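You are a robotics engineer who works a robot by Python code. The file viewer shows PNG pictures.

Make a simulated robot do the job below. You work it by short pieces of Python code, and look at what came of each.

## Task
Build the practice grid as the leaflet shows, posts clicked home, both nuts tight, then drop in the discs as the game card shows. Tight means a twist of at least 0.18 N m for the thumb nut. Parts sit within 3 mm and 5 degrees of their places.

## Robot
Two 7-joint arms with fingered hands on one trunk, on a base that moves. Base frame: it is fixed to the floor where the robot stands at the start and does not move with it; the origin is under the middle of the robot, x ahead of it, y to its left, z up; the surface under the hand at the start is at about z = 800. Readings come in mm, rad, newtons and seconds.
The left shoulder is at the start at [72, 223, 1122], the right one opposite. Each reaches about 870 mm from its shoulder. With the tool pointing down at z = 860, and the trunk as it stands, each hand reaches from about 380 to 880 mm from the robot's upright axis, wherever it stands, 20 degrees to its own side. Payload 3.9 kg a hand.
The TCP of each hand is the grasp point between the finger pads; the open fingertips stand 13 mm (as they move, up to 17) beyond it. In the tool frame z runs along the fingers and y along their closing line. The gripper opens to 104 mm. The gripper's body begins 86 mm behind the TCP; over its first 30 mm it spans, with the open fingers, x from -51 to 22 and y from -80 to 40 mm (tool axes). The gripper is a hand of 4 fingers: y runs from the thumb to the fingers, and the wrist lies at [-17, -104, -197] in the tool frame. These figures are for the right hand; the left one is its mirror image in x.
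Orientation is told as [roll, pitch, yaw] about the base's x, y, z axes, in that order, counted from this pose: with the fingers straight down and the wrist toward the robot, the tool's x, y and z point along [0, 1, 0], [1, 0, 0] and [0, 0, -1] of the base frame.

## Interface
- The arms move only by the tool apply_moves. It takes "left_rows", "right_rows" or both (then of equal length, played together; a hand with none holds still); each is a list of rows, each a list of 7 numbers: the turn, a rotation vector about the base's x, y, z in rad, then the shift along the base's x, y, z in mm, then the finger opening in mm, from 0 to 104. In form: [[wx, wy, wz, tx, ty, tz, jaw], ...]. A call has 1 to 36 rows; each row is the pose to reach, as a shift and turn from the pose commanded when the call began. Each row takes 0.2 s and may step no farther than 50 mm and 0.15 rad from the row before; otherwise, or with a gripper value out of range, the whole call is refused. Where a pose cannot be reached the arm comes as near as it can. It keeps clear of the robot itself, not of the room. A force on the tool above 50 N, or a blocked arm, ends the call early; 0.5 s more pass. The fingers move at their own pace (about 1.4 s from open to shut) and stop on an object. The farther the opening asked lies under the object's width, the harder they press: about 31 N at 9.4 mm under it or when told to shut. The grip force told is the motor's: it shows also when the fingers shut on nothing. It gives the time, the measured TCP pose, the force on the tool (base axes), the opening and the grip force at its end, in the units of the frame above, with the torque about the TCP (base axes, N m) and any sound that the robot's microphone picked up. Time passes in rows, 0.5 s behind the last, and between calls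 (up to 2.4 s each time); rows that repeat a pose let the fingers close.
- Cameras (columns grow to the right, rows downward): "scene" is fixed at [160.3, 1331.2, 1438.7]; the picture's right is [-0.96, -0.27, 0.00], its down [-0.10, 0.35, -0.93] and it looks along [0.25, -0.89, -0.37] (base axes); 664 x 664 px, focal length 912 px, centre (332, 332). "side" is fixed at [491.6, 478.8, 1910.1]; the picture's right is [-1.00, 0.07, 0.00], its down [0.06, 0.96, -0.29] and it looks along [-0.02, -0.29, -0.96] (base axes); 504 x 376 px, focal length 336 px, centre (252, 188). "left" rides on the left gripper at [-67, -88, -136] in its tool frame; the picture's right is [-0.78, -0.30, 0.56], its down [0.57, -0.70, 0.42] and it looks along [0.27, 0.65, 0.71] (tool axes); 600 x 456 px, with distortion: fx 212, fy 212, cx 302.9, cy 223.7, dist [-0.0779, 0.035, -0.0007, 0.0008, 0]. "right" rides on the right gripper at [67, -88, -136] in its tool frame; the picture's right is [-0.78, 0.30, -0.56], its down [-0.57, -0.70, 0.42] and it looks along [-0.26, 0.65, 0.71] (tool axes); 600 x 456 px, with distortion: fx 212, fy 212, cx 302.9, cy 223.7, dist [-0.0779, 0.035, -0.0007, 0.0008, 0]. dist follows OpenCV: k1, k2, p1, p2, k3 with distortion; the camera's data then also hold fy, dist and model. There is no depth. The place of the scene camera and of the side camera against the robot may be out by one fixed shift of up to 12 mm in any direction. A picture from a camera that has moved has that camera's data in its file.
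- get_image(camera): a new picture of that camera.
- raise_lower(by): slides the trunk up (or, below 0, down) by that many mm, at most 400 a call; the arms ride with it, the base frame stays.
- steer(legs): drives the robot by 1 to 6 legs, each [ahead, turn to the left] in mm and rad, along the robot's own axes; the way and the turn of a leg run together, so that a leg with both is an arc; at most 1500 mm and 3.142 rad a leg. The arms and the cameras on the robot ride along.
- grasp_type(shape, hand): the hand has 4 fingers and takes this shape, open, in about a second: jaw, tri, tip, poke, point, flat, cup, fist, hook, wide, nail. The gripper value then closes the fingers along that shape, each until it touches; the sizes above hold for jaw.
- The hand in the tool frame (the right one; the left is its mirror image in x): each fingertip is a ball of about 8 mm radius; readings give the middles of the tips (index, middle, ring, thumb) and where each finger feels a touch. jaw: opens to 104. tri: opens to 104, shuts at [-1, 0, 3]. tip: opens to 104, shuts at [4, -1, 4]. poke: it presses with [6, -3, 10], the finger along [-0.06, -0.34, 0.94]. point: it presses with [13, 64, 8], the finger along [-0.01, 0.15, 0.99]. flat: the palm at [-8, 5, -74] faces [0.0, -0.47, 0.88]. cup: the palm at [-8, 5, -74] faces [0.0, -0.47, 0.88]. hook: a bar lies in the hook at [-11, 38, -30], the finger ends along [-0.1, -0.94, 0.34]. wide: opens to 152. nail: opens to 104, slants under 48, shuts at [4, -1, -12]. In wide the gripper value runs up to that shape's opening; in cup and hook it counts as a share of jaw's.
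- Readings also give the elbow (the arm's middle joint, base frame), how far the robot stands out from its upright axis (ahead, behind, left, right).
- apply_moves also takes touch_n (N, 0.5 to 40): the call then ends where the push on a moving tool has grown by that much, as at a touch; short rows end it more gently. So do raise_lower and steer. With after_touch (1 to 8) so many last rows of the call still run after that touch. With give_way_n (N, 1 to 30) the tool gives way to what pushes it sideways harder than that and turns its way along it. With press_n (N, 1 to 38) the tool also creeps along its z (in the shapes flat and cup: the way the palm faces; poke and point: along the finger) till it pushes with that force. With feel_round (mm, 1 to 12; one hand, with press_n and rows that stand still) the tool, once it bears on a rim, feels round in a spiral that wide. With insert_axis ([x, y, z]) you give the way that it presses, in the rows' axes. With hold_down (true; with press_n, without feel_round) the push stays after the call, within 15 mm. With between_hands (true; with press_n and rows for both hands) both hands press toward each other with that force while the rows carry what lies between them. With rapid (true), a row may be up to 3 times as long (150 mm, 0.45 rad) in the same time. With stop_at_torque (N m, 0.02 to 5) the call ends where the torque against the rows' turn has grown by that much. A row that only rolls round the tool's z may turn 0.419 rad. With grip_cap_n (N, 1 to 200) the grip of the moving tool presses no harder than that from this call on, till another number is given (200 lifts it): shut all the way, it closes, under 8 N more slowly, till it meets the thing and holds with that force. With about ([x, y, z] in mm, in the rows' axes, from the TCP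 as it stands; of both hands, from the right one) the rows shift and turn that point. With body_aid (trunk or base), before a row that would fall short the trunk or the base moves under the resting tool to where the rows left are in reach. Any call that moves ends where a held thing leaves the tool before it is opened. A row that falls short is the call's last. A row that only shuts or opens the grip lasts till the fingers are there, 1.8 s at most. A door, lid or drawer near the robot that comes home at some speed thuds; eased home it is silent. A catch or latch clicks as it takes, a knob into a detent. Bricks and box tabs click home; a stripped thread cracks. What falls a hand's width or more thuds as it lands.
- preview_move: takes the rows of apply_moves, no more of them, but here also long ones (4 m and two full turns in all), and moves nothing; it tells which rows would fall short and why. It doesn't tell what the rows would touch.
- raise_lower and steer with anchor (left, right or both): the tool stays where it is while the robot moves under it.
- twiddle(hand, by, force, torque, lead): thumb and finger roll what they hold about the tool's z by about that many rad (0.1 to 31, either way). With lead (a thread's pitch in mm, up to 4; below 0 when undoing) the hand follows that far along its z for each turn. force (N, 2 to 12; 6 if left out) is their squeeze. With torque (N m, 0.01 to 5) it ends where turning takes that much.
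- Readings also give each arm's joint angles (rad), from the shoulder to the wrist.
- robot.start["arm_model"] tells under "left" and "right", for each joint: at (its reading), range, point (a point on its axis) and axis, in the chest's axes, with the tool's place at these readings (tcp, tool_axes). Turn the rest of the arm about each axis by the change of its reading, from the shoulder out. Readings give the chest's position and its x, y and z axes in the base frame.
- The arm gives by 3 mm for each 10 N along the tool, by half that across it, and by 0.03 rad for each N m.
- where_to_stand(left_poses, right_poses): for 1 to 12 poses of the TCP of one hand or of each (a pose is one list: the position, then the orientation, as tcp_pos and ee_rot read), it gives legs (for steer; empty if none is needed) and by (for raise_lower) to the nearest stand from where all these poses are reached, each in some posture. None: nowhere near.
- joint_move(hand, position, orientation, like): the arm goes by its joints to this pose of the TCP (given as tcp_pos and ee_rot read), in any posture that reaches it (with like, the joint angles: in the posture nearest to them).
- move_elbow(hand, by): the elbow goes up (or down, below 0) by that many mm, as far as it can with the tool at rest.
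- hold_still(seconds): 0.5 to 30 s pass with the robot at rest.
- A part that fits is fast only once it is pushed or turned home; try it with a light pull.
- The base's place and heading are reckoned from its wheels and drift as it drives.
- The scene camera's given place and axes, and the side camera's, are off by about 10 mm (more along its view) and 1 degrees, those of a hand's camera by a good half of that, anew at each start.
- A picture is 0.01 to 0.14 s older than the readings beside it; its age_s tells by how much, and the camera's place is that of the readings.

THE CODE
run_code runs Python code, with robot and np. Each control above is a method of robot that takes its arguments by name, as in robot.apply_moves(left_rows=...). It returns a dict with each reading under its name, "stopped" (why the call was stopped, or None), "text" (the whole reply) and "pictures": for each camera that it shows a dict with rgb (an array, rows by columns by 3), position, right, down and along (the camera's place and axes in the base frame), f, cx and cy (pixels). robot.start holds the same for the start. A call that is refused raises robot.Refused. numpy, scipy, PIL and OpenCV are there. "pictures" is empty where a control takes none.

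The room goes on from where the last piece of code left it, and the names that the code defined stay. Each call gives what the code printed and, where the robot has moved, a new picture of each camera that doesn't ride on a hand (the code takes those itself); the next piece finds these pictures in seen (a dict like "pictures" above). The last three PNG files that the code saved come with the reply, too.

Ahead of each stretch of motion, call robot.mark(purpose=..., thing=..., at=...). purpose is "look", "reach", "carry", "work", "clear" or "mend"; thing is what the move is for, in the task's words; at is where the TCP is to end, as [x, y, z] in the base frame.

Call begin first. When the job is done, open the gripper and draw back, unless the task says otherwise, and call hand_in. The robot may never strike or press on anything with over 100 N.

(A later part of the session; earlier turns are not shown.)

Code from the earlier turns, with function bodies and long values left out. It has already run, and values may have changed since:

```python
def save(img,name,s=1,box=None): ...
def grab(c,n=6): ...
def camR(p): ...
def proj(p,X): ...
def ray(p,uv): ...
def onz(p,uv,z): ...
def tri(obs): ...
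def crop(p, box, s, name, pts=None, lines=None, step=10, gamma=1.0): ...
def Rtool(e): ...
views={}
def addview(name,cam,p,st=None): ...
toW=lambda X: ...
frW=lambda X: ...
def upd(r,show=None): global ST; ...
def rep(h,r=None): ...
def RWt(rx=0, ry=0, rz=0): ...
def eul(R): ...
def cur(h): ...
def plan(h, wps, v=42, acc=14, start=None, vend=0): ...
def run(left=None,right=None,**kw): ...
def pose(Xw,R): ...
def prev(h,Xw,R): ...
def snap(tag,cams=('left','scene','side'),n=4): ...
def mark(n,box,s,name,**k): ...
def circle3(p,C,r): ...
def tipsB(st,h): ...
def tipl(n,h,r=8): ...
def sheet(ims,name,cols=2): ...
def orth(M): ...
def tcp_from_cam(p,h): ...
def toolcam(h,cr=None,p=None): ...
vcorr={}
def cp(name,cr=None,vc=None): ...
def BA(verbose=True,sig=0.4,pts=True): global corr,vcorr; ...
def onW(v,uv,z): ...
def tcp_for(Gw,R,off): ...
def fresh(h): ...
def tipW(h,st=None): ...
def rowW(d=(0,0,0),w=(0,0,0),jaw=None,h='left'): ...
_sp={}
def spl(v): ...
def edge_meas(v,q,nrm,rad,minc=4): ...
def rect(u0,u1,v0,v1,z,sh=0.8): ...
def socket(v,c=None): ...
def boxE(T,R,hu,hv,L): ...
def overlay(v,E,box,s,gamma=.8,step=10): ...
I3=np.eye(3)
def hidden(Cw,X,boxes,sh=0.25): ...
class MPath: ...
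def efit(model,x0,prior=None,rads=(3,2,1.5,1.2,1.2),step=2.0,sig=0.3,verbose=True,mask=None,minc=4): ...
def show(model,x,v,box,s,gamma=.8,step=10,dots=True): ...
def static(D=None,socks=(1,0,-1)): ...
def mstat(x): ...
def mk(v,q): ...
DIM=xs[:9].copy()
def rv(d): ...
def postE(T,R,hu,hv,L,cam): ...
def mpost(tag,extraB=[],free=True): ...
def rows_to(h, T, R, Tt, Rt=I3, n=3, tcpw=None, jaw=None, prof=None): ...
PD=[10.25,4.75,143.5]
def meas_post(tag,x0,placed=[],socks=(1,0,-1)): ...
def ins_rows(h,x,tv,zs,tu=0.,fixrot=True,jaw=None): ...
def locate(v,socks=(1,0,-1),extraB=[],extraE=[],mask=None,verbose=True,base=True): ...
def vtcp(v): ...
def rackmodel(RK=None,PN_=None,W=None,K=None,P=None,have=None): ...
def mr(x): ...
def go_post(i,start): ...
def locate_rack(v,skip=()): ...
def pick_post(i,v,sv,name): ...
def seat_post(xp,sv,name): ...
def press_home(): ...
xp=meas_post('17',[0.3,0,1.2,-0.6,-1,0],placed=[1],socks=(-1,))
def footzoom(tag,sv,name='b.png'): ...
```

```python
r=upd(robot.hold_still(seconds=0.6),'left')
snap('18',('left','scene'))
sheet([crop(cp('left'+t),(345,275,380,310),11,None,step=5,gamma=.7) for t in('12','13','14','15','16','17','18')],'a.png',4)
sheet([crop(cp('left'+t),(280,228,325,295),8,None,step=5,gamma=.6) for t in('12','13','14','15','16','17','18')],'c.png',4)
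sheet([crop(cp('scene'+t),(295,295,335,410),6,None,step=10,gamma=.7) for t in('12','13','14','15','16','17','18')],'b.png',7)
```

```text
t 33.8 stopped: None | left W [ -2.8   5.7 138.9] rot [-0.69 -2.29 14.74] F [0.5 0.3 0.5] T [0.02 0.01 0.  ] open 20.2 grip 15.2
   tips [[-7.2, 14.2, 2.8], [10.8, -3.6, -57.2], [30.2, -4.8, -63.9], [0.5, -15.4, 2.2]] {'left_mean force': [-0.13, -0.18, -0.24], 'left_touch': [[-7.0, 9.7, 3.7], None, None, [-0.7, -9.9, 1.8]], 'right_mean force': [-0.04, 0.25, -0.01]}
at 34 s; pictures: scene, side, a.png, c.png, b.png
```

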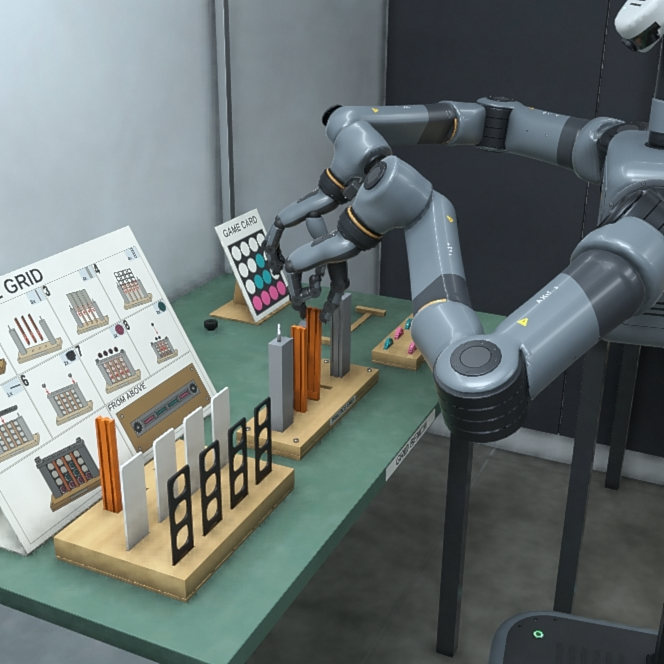

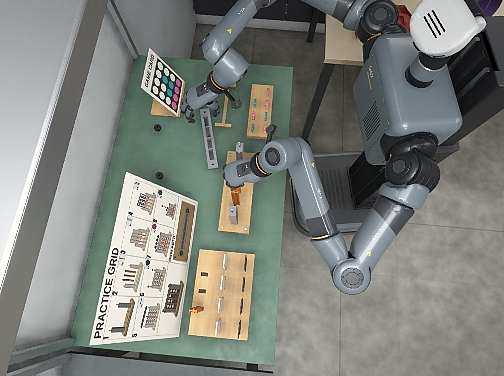

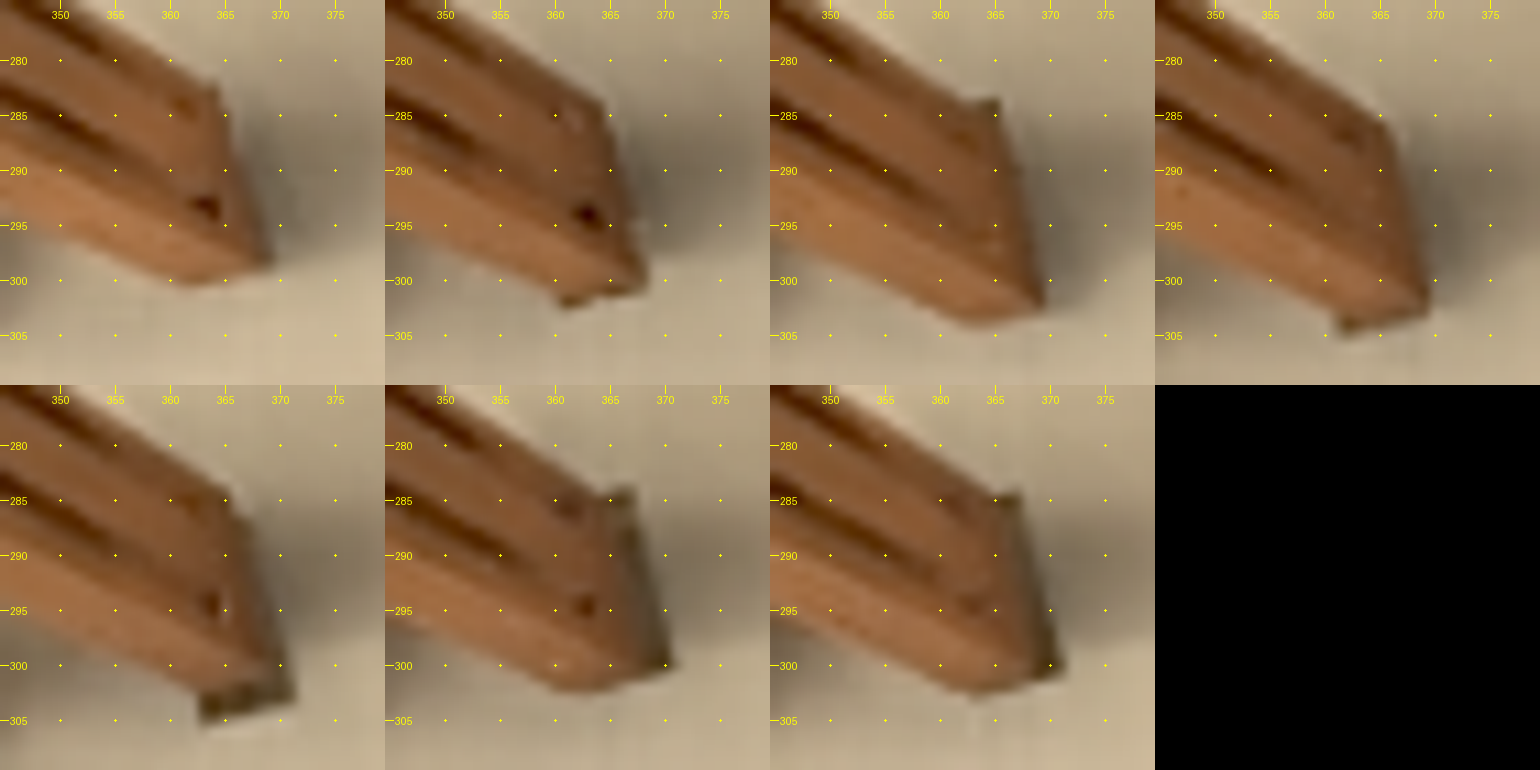

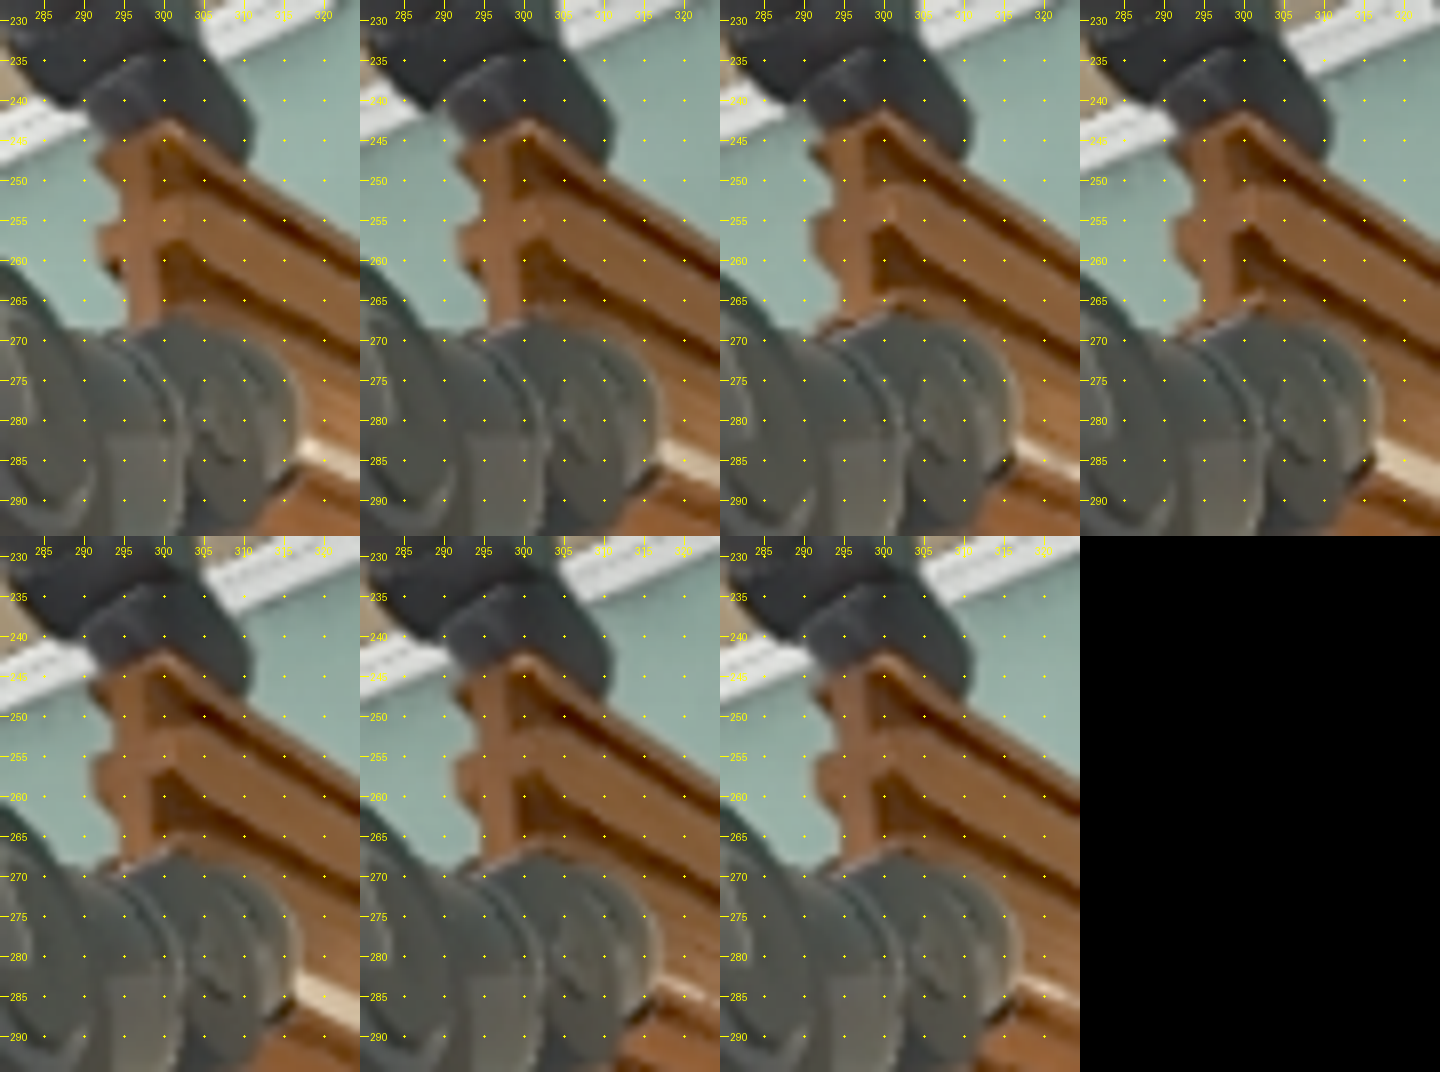

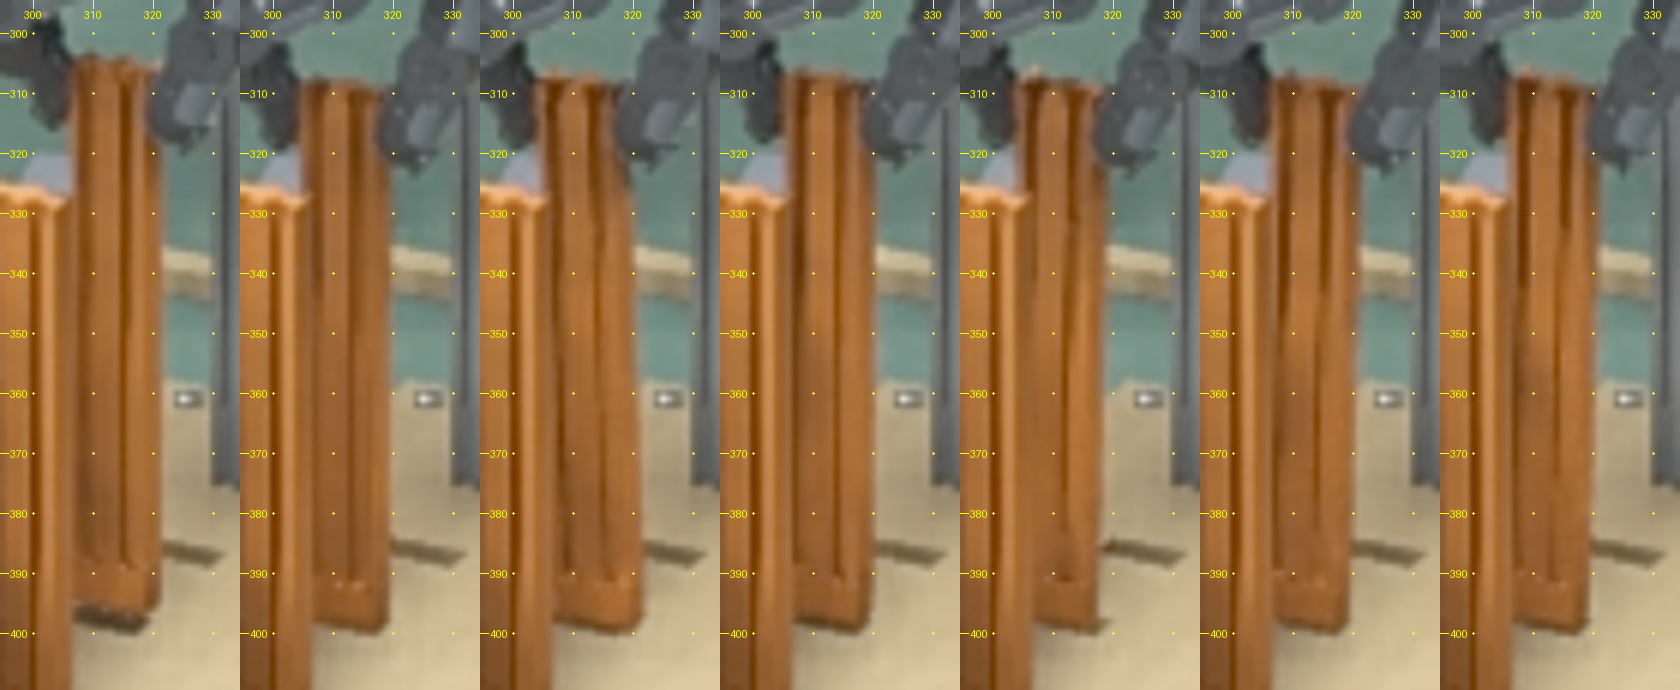

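```python
def derive(v,suf,w,off=100):
    p=dict(views[v]['p']); im=p['rgb'].astype(float)@np.array(w)+off; p['rgb']=np.clip(np.repeat(im[...,None],3,2),0,255)
    views[v+suf]=dict(views[v],p=p); _sp.pop(v+suf,None)
    if v in vcorr: vcorr[v+suf]=vcorr[v]
    return v+suf
for c in('left18','scene18'):
    im=views[c]['p']['rgb'].astype(float); q=proj(cp(c),frW([(30,0,0),(0,-43.7,0),(-25,0,0)])).round().astype(int)
    print(c,[ (im[b,a].tolist(),round(im[b,a,0]/im[b,a,1],2)) for a,b in q])
def meas_post(tag,x0,placed=[],socks=(1,0,-1),show_=True):
    x0=np.r_[x0[:6],PD]
    pb=[(np.array([0,s*DIM[2],0]),I3,PD[0],PD[1],132) for s in placed]
    locate('left'+tag,socks=socks,extraB=pb+[(x0[:3],rv(x0[3:6]),14,9,150)])
    derive('left'+tag,'o',[1.3,-1.3*1.17,0]); derive('scene'+tag,'o',[1.3,-1.3*1.14,0])
    m=mpost(tag+'o',pb); x=efit(m,x0,prior=lambda x:(x-x0)/[5,5,5,5,5,3,.05,.05,1],rads=(3,2.5,2,1.5,1.2,1.2),minc=3); print('post',x,'sd',efit.sd[:6])
    m2=mpost(tag,pb)
    if show_: sheet([show(m2,x,'left'+tag,(280,230,400,320),7),show(m2,x,'scene'+tag,(275,285,345,420),5)],'a.png')
    return x
for t,g in(('12',[-2,-1.5,4.3,0,0,-2]),('13',[.5,0,-.5,0,0,0]),('14',[-3.5,-.7,0,0,2,0]),('15',[0,-2,2,-.6,0,0]),('16',[3,2,0,0,-1,0]),('17',[0,2,1,0,-1,0]),('18',[0,2,1,0,-1,0])):
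    xp=meas_post(t,g,placed=[1],socks=(-1,))
```

```text
left18 [([182.0, 157.0, 117.0], np.float64(1.16)), ([57.0, 48.0, 38.0], np.float64(1.19)), ([191.0, 165.0, 129.0], np.float64(1.16))]
scene18 [([78.0, 46.0, 27.0], np.float64(1.7)), ([76.0, 60.0, 33.0], np.float64(1.27)), ([189.0, 165.0, 119.0], np.float64(1.15))]
left12 score 255 of 300, mad 0.08 corr [ 0.9   2.08  1.88  1.35 -1.39  0.8 ] tcp [ -2.11   1.99 142.16]
left12o n 85 mad 0.16 {0: -0.4}
scene12o n 45 mad 0.06 {}
post [ -1.96  -1.62   5.44   0.09   0.15   2.48  10.29   4.89 143.5 ] sd [0.11 0.12 0.21 0.09 0.09 0.39]
left13 score 232 of 277, mad 0.09 corr [ 0.09  1.68  3.09  1.15 -1.31  0.55] tcp [  0.74   2.29 135.85]
left13o n 76 mad 0.16 {0: -0.4}
scene13o n 36 mad 0.07 {6: 0.4}
post [  0.56  -0.37  -0.5    0.56   0.35   5.22  10.3    4.9  143.5 ] sd [0.14 0.17 5.   0.12 0.11 0.39]
left14 score 236 of 280, mad 0.10 corr [ 1.82  0.7   2.82  0.75 -0.35  0.49] tcp [  0.29   3.23 136.55]
left14o n 88 mad 0.16 {3: -0.4}
scene14o n 47 mad 0.09 {6: 0.7}
post [ -3.43  -1.01   0.27   0.04   2.01   5.53  10.27   4.87 143.5 ] sd [0.11 0.12 0.22 0.1  0.09 0.37]
left15 score 265 of 315, mad 0.09 corr [ 0.96  0.39  3.57  0.41  0.08 -0.35] tcp [ -1.31   2.67 137.44]
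left15o n 84 mad 0.17 {0: -0.4, 4: -0.6}
scene15o n 43 mad 0.07 {}
post [  0.31  -1.7   -0.11  -0.18  -0.19   5.42  10.32   4.92 143.5 ] sd [0.12 0.13 0.22 0.1  0.1  0.37]
left16 score 251 of 314, mad 0.11 corr [ 1.27  1.98  2.31  0.2  -0.35  0.44] tcp [ -0.55   5.16 136.9 ]
left16o n 85 mad 0.15 {0: -0.4, 3: 0.4, 4: 0.5}
scene16o n 41 mad 0.11 {}
post [  3.46   0.62   0.85  -0.38  -1.34   4.64  10.3    4.91 143.5 ] sd [0.12 0.13 0.25 0.11 0.1  0.39]
left17 score 254 of 311, mad 0.10 corr [1.26 2.49 0.98 1.44 0.09 1.01] tcp [ -4.29   4.97 138.34]
left17o n 83 mad 0.17 {3: -0.4, 4: -0.4}
scene17o n 43 mad 0.08 {}
post [ -0.56   2.13   1.59   0.36  -1.15   4.59  10.32   4.86 143.5 ] sd [0.12 0.13 0.23 0.11 0.1  0.39]
left18 score 252 of 311, mad 0.10 corr [ 1.37  2.43  1.22  1.43 -0.01  0.92] tcp [ -3.92   5.17 138.65]
left18o n 83 mad 0.19 {3: -0.4, 4: -0.7}
scene18o n 43 mad 0.11 {9: -0.4}
post [ -0.07   1.54   1.31  -0.01  -1.19   4.72  10.33   4.89 143.5 ] sd [0.12 0.14 0.23 0.11 0.1  0.39]
at 34 s; pictures: a.png
```

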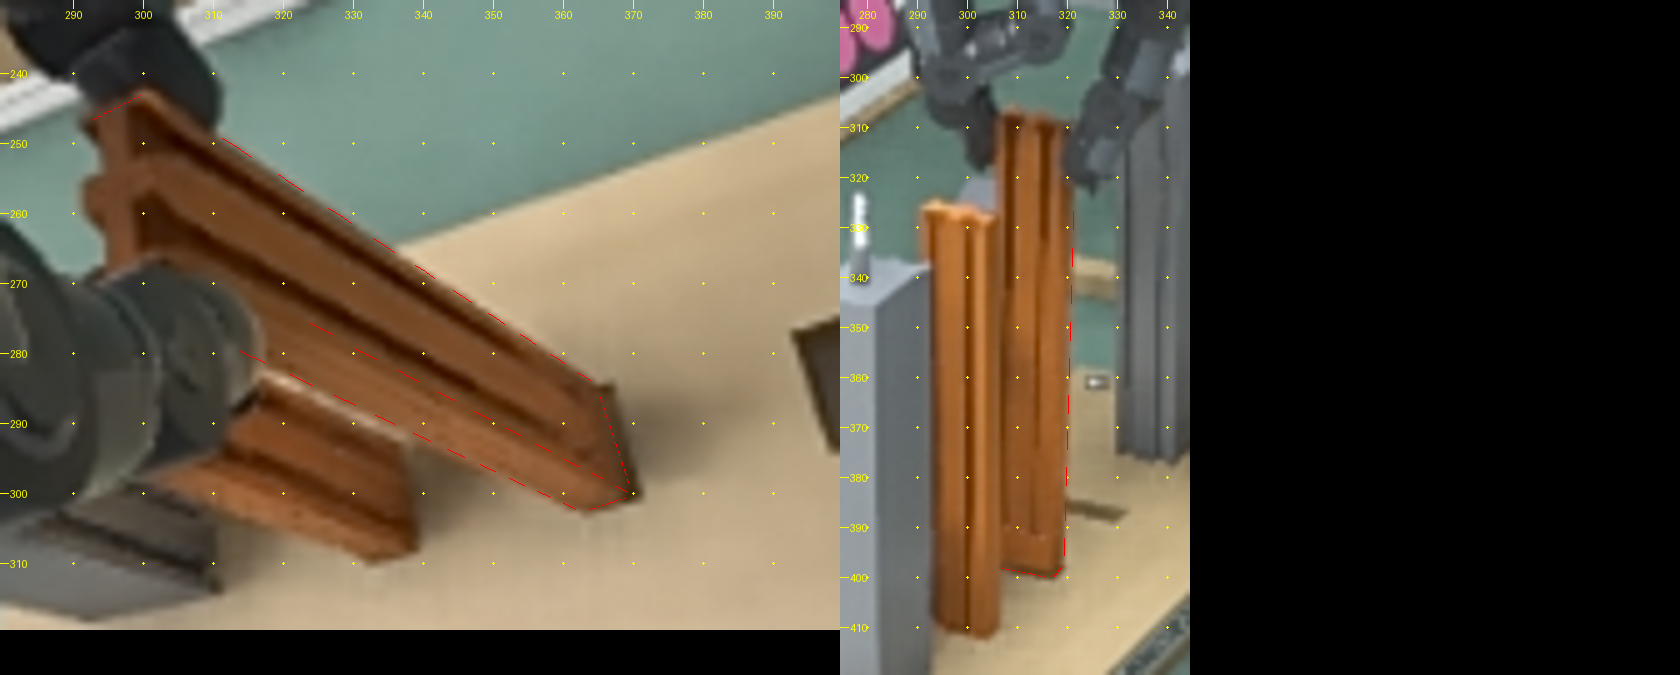

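```python
def meas_post(tag,x0,placed=[],socks=(1,0,-1),show_=True,relocate=True):
    x0=np.r_[x0[:6],PD]
    pb=[(np.array([0,s*DIM[2],0]),I3,PD[0],PD[1],132) for s in placed]
    if relocate: locate('left'+tag,socks=socks,extraB=pb+[(x0[:3],rv(x0[3:6]),14,9,150)])
    m=mpost(tag,pb)
    def ml(x):
        C,E,B=m(x); return C,[E[i] for i in(0,1,2,6,7)],B
    x=efit(ml,x0,prior=lambda x:(x-x0)/[5,5,.01,5,5,3,.02,.02,1],rads=(3,2.5,2,1.5,1.2,1.2),verbose=False); print('post',x[:6],'sd',efit.sd[:6])
    if show_: sheet([show(m,x,'left'+tag,(280,230,400,320),7),show(m,x,'scene'+tag,(275,285,345,420),5)],'a.png')
    return x
PD=[10.27,4.78,143.5]
XP={}
for t,g in(('12',[-2,-1.5,4.8,0,0,-2]),('13',[.5,0,-.3,0,0,0]),('14',[-3.5,-.7,0,0,2,0]),('15',[0,-2,1,-.6,0,0]),('16',[3,1,0.2,0,-1,0]),('17',[0,2,1.3,0,-1,0]),('18',[0,2,1.3,0,-1,0])):
    XP[t]=meas_post(t,g,placed=[1],socks=(-1,),relocate=False,show_=False)
def footview(tag,x,sv,s=16):
    q=proj(cp('left'+tag),frW((0,sv,2)))[0].round(); b=(q[0]-13,q[1]-15,q[0]+12,q[1]+13)
    E=boxE(x[:3],rv(x[3:6]),PD[0],PD[1],40); E=[E[0],E[1],E[3],E[4],E[10]]
    return overlay('left'+tag,E,b,s,step=5,gamma=.7)
sheet([footview(t,XP[t],0) for t in XP],'b.png',4)
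```

```text
post [-2.2  -1.51  4.8  -0.15  0.3  -2.6 ] sd [0.12 0.15 0.01 0.12 0.1  0.36]
post [ 0.58 -0.13 -0.3   0.42  0.31  0.  ] sd [0.12 0.16 0.01 0.13 0.1  0.35]
post [-3.56 -0.77  0.   -0.15  2.03  0.66] sd [0.1  0.14 0.01 0.11 0.09 0.34]
post [ 0.06 -1.91  1.   -0.55 -0.08  0.27] sd [0.12 0.15 0.01 0.12 0.1  0.33]
post [ 3.25  0.68  0.2  -0.52 -1.26 -0.61] sd [0.13 0.16 0.01 0.13 0.1  0.35]
post [-0.71  2.05  1.3   0.1  -1.11 -0.53] sd [0.13 0.16 0.01 0.13 0.1  0.36]
post [-0.14  1.62  1.3  -0.15 -1.21 -0.74] sd [0.12 0.16 0.01 0.12 0.1  0.36]
at 34 s; pictures: b.png
```

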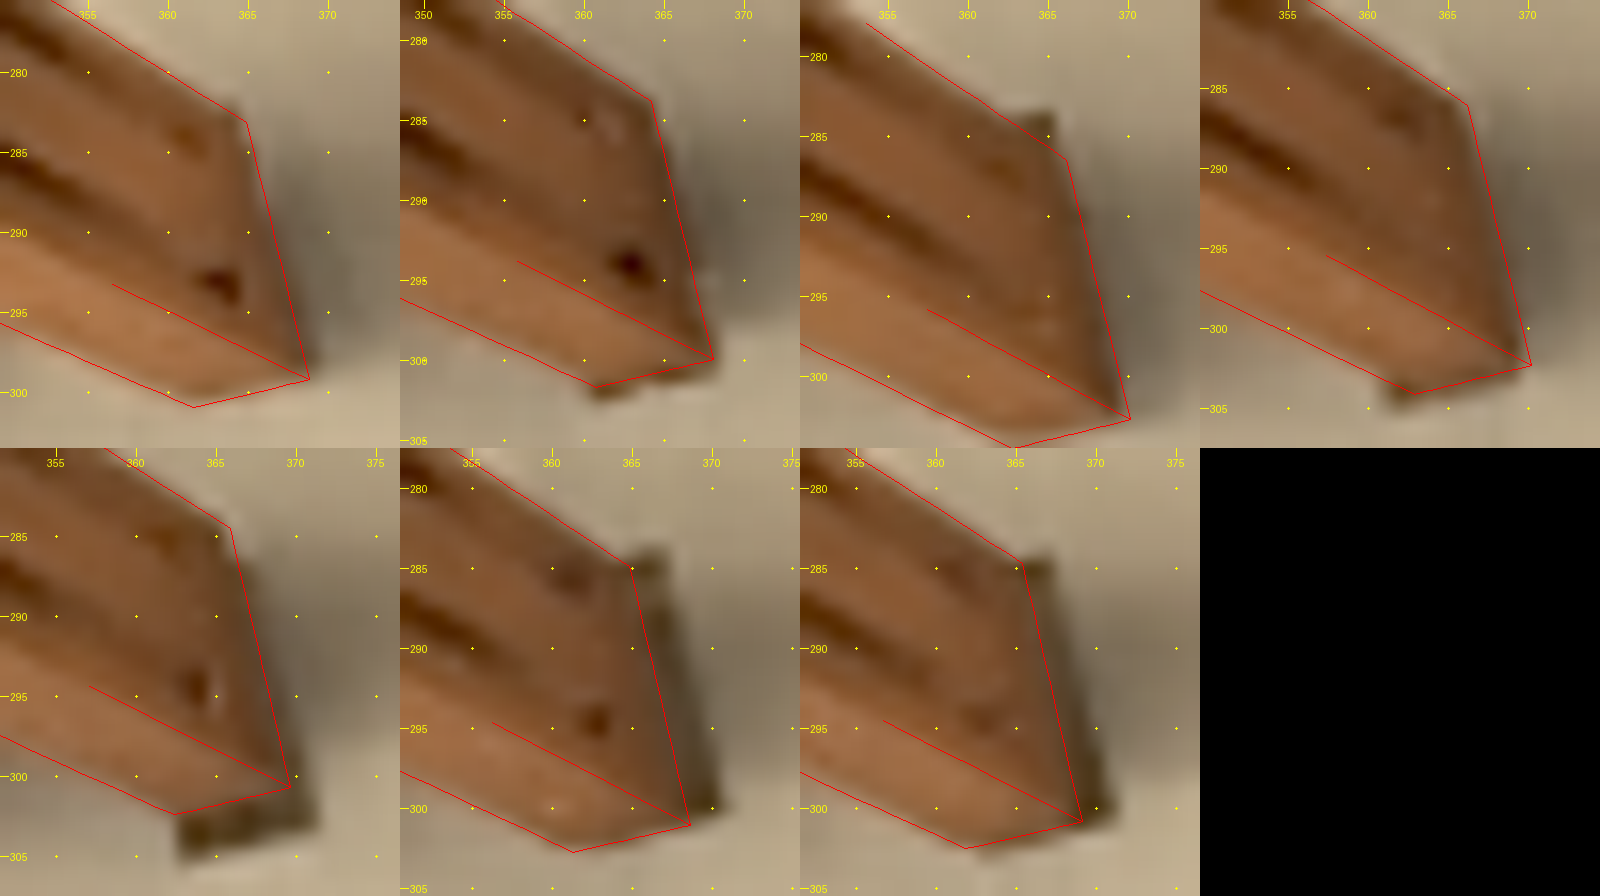

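```python
r=run(left=[rowW((0.2,-1.55,0))]*3)
upd(robot.hold_still(seconds=0.5))
snap('19',('left','scene'))
xp=meas_post('19',[0,0,1.2,-0.1,-1.2,-.5],placed=[1],socks=(-1,)); footzoom('19',0)
```

```text
t 34.5 stopped: None | left W [ -2.7   4.7 138.6] rot [-0.74 -2.46 14.74] F [-0.1  0.3  0.6] T [-0.   -0.04 -0.01] open 20.2 grip 14.5
   tips [[-7.2, 14.2, 2.8], [10.8, -3.6, -57.2], [30.2, -4.8, -63.9], [0.5, -15.4, 2.2]] {'left_mean force': [0.08, -0.15, 0.46], 'left_touch': [[-6.8, 10.5, 2.6], None, None, [-1.0, -10.0, 1.9]], 'right_mean force': [-0.03, -0.33, -0.41], "left joints allow a turn about the tool's z of": [4.363, -1.571]}
left19 score 269 of 311, mad 0.08 corr [ 0.83  1.17  2.63  1.36 -0.46  1.  ] tcp [ -4.07   3.86 138.19]
post [-0.48  0.24  1.2  -0.21 -1.11 -0.68] sd [0.13 0.16 0.01 0.13 0.11 0.35]
at 35 s; pictures: scene, side, a.png, b.png
```

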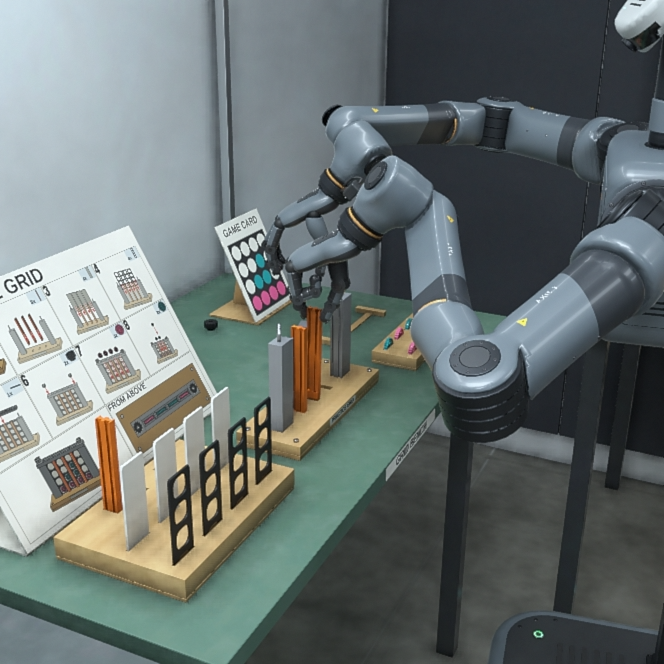

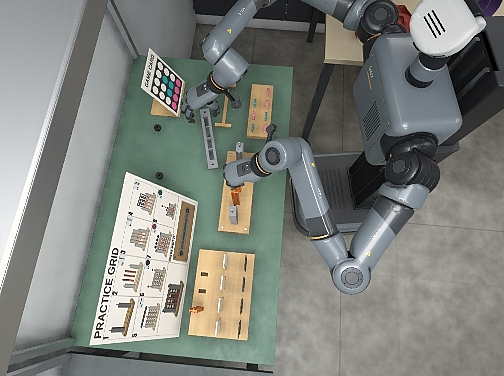

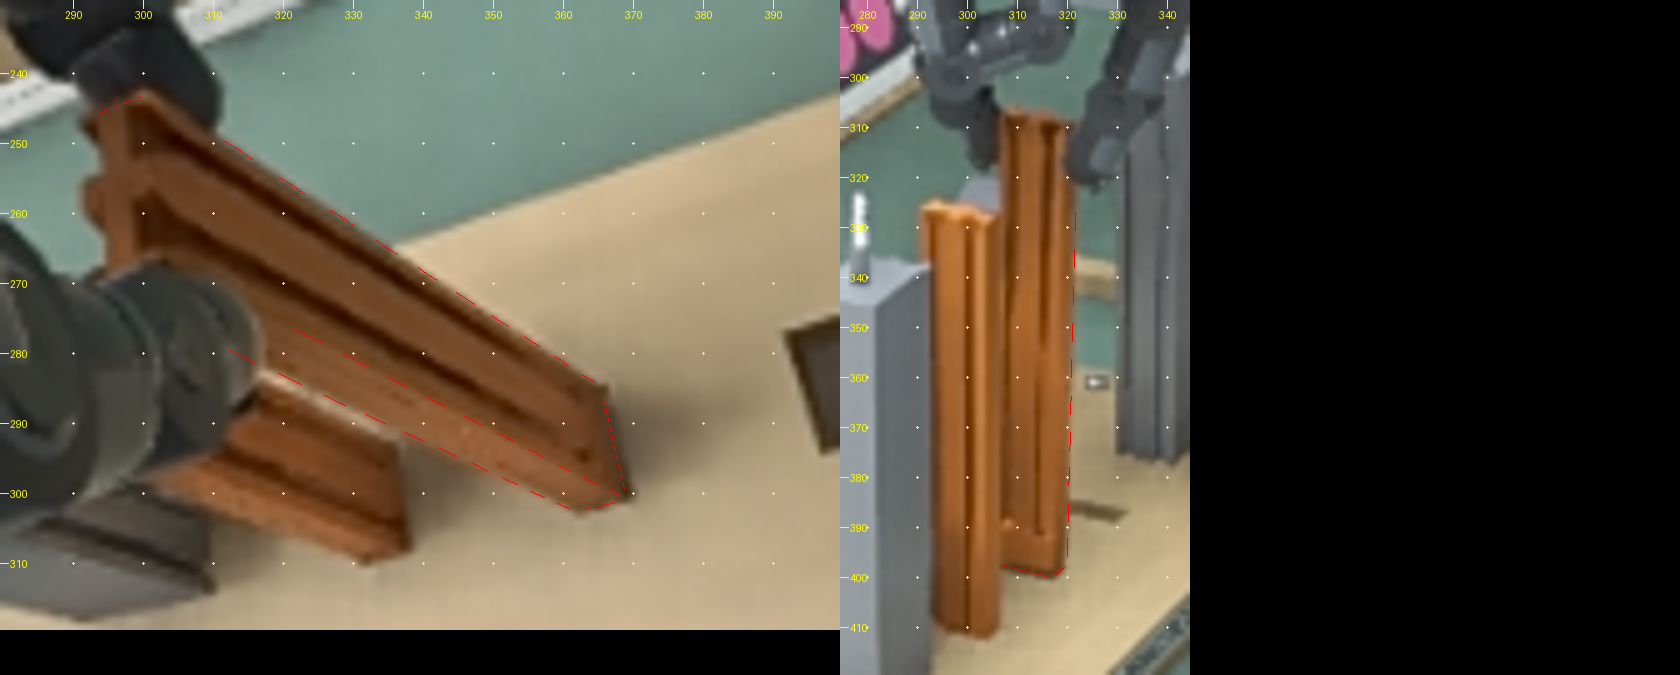

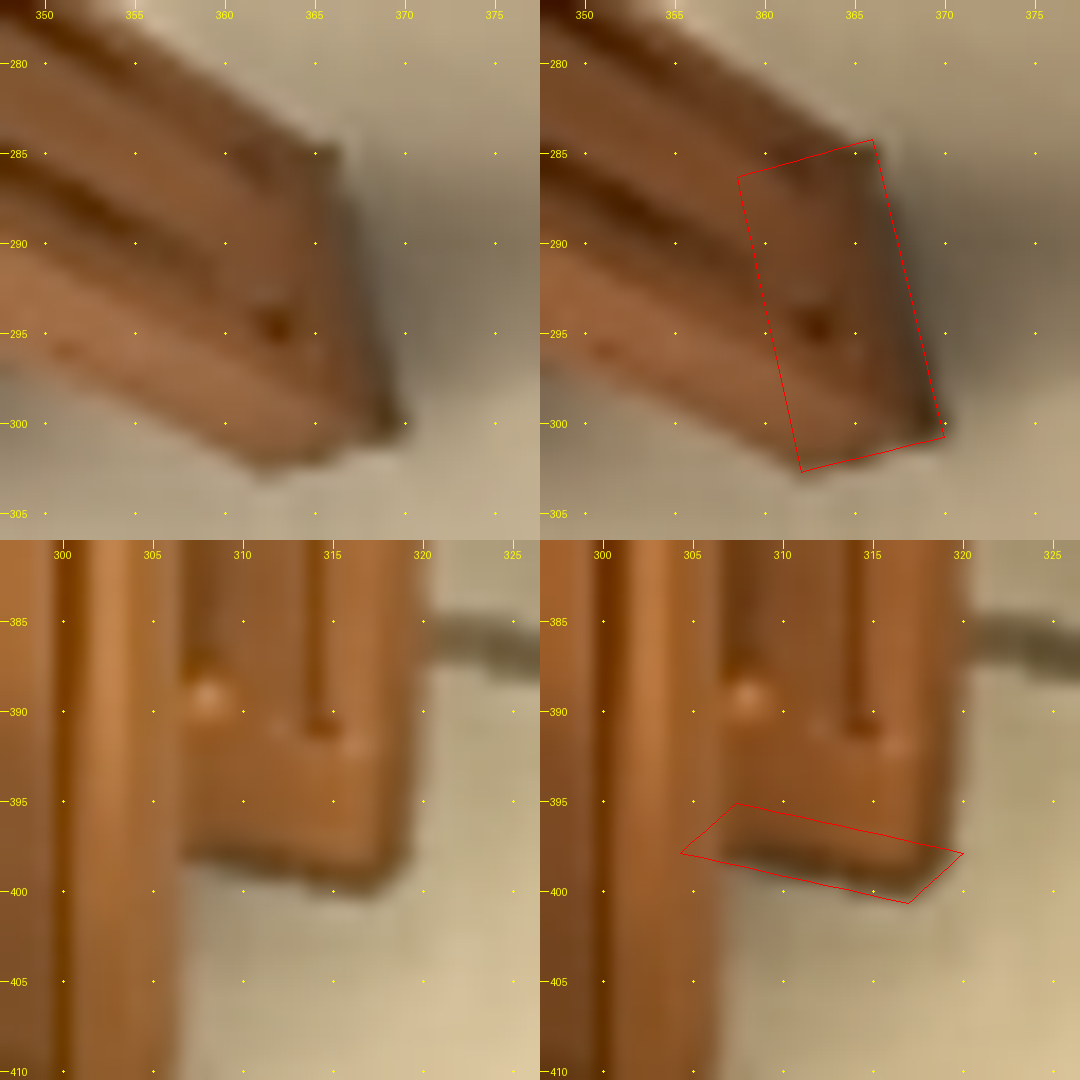

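```python
robot.mark(purpose='work',thing='second orange post',at=frW((-1,3.5,123)).tolist())
r=run(left=[rowW((0.5,-0.25,z)) for z in(0,-0.8,-1.8,-3,-4.5,-6.5)],touch_n=3)
snap('20',('left','scene'))
xp=meas_post('20',[0,0,1.2+toW(cur('left')[0])[2]-138.4,-0.1,-1.2,-.5],placed=[1],socks=(-1,))
```

```text
t 36.9 stopped: stopped in row 6 (left hand): the force on the tool changed by as much as was asked; the commanded pose now lies on the row's line, as far along as the tool got | left W [ -4.1   3.3 137.8] rot [-0.74 -2.41 14.97] F [0.7 0.1 0.8] T [-0.01 -0.02 -0.01] open 20.4 grip 15.3
   tips [[-7.2, 14.2, 2.8], [10.8, -3.6, -57.2], [30.2, -4.8, -63.9], [0.5, -15.4, 2.2]] {'left_touch': [[-8.0, 10.4, 2.5], None, None, [-0.7, -10.4, 2.1]], "left joints allow a turn about the tool's z of": [4.363, -1.571], 'stopped in row 6 (left hand)': "the force on the tool changed by as much as was asked; the commanded pose now lies on the row's line, as far along as the tool got"}
left20 score 256 of 311, mad 0.10 corr [ 1.49 -0.01  1.99  0.1  -0.33  0.18] tcp [ -3.97   2.46 136.62]
post [ 0.79 -0.6   0.6   0.08 -1.7  -0.88] sd [0.13 0.16 0.01 0.13 0.1  0.35]
at 37 s; pictures: scene, side, a.png
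```

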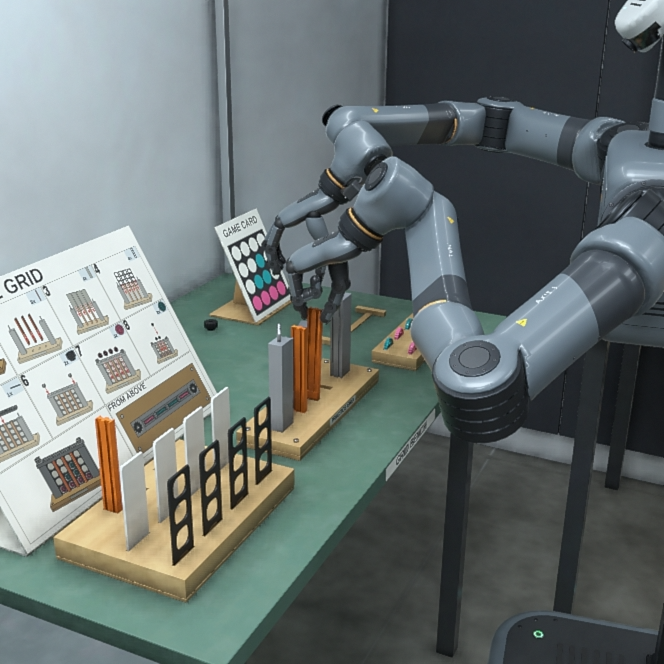

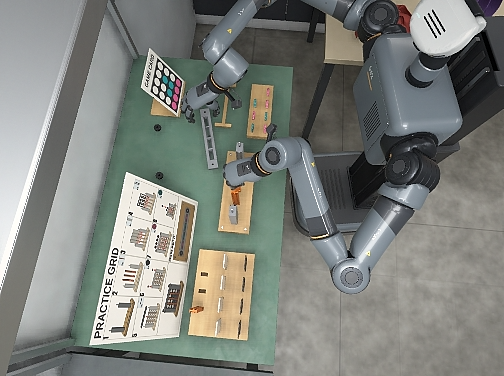

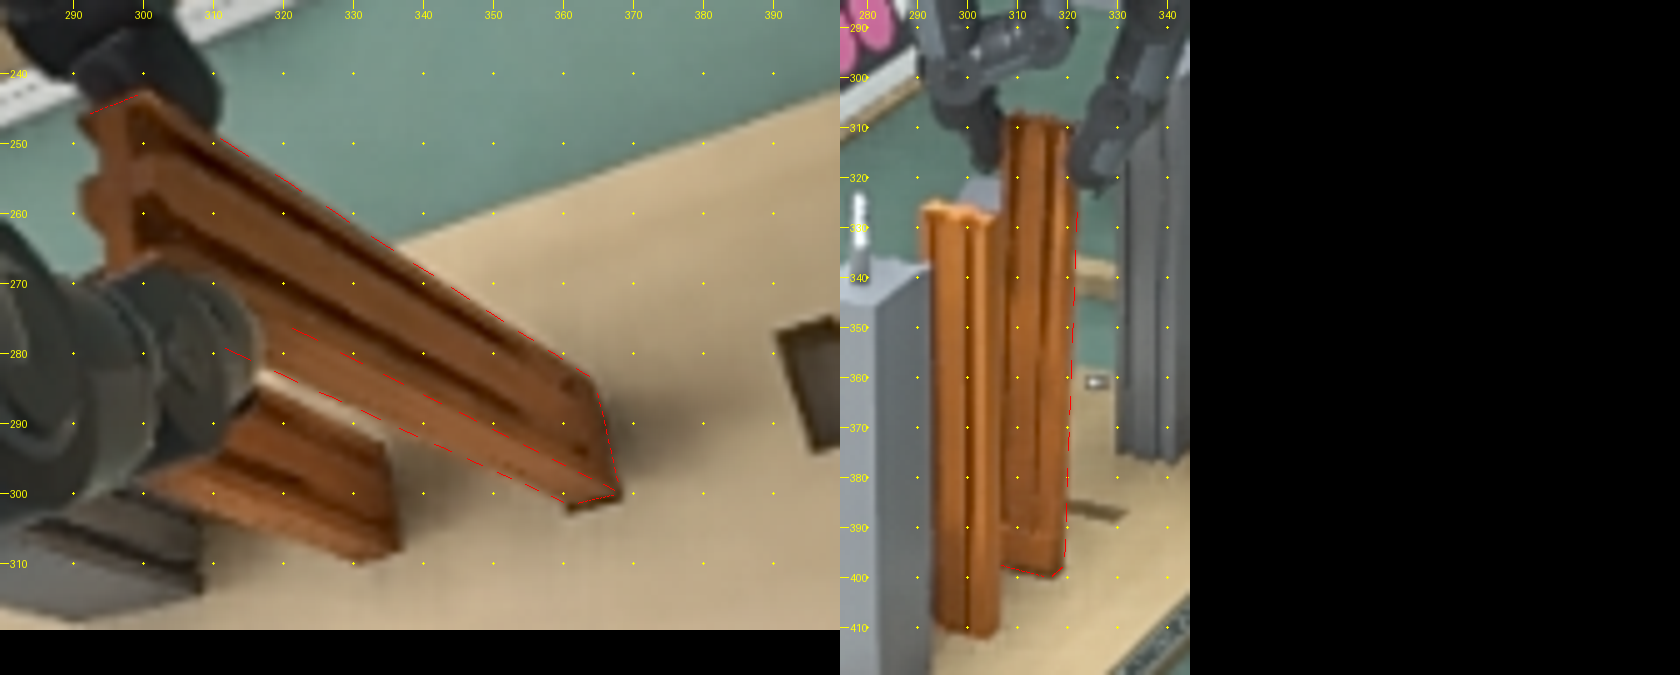

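```python
for t,g in(('5',[-0.2,38.9,12.8,-2,.7,0]),('6',[.7,42.7,3.4,-.5,0,0]),('8',[0,43.76,0,0,0,0]),('9',[0,43.76,0,0,0,0])):
    x_=meas_post(t,g,socks=(0,-1),relocate=False,show_=False)
footzoom('20',0)
sheet([crop(cp('left'+t),(355,270,385,305),18,None,step=5,gamma=.7) for t in('5','6','8','9')]+[crop(cp('scene'+t),(285,385,315,420),18,None,step=5,gamma=.7) for t in('5','6','8','9')],'a.png',4)
```

```text
post [-0.23 38.79 12.8  -2.06  0.69 -0.57] sd [0.11 0.14 0.01 0.11 0.09 0.33]
post [ 0.81 42.85  3.4  -0.46 -0.1  -0.14] sd [0.12 0.14 0.01 0.11 0.09 0.33]
post [-0.33 43.82 -0.   -0.19 -0.12 -1.7 ] sd [0.13 0.16 0.01 0.14 0.11 0.35]
post [ 0.13 43.99  0.   -0.1   0.12 -1.98] sd [0.13 0.16 0.01 0.15 0.12 0.34]
at 37 s; pictures: b.png
```

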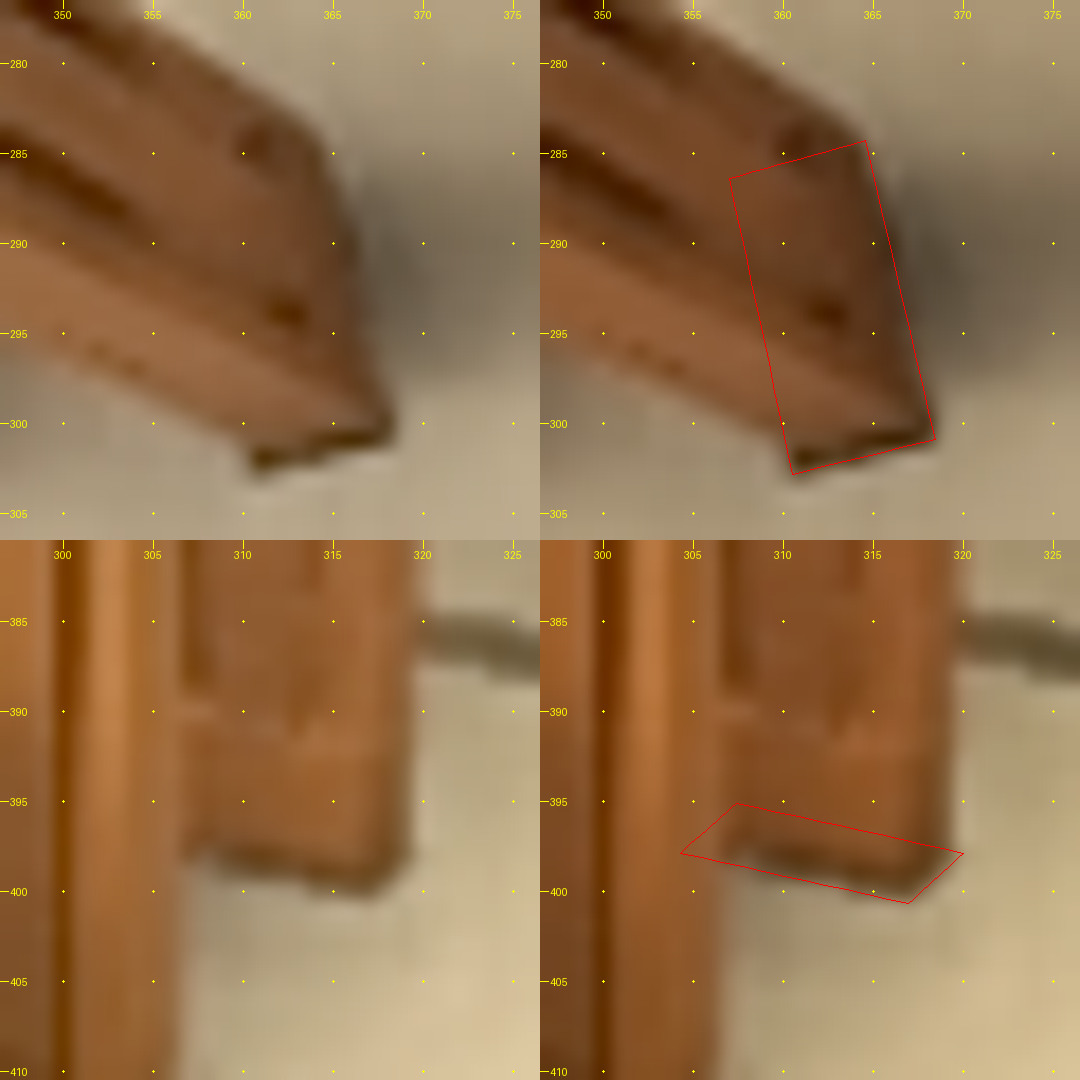

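```python
r=run(left=[rowW(d+(0,)) for d in((-1,0.5),(-2,1.1),(-3,1.7),(-4,2.3),(-5,2.8),(-5.5,3),(-5.5,3))],press_n=1.5)
snap('21',('left','scene'))
xp=meas_post('21',[0,0,max(0,1.2+toW(cur('left')[0])[2]-138.4),-1,-3.5,-.5],placed=[1],socks=(-1,)); footzoom('21',0)
```

```text
t 38.4 stopped: None | left W [ -8.3   6.  136.8] rot [-0.74 -2.41 14.97] F [0.  0.3 0.6] T [-0.02 -0.04  0.01] open 20.1 grip 15.2
   tips [[-7.2, 14.2, 2.8], [10.8, -3.6, -57.2], [30.2, -4.8, -63.9], [0.5, -15.4, 2.2]] {'left_touch': [[-7.4, 10.3, 3.4], None, None, [-1.3, -10.4, 2.1]], "left joints allow a turn about the tool's z of": [4.363, -1.396]}
left21 score 238 of 304, mad 0.10 corr [ 1.45  0.72  2.26  0.69 -0.49 -0.32] tcp [ -9.31   5.75 136.13]
post [-0.36 -0.19 -0.   -1.1  -3.54 -0.42] sd [0.12 0.17 0.01 0.13 0.09 0.38]
at 38 s; pictures: scene, side, a.png, b.png
```

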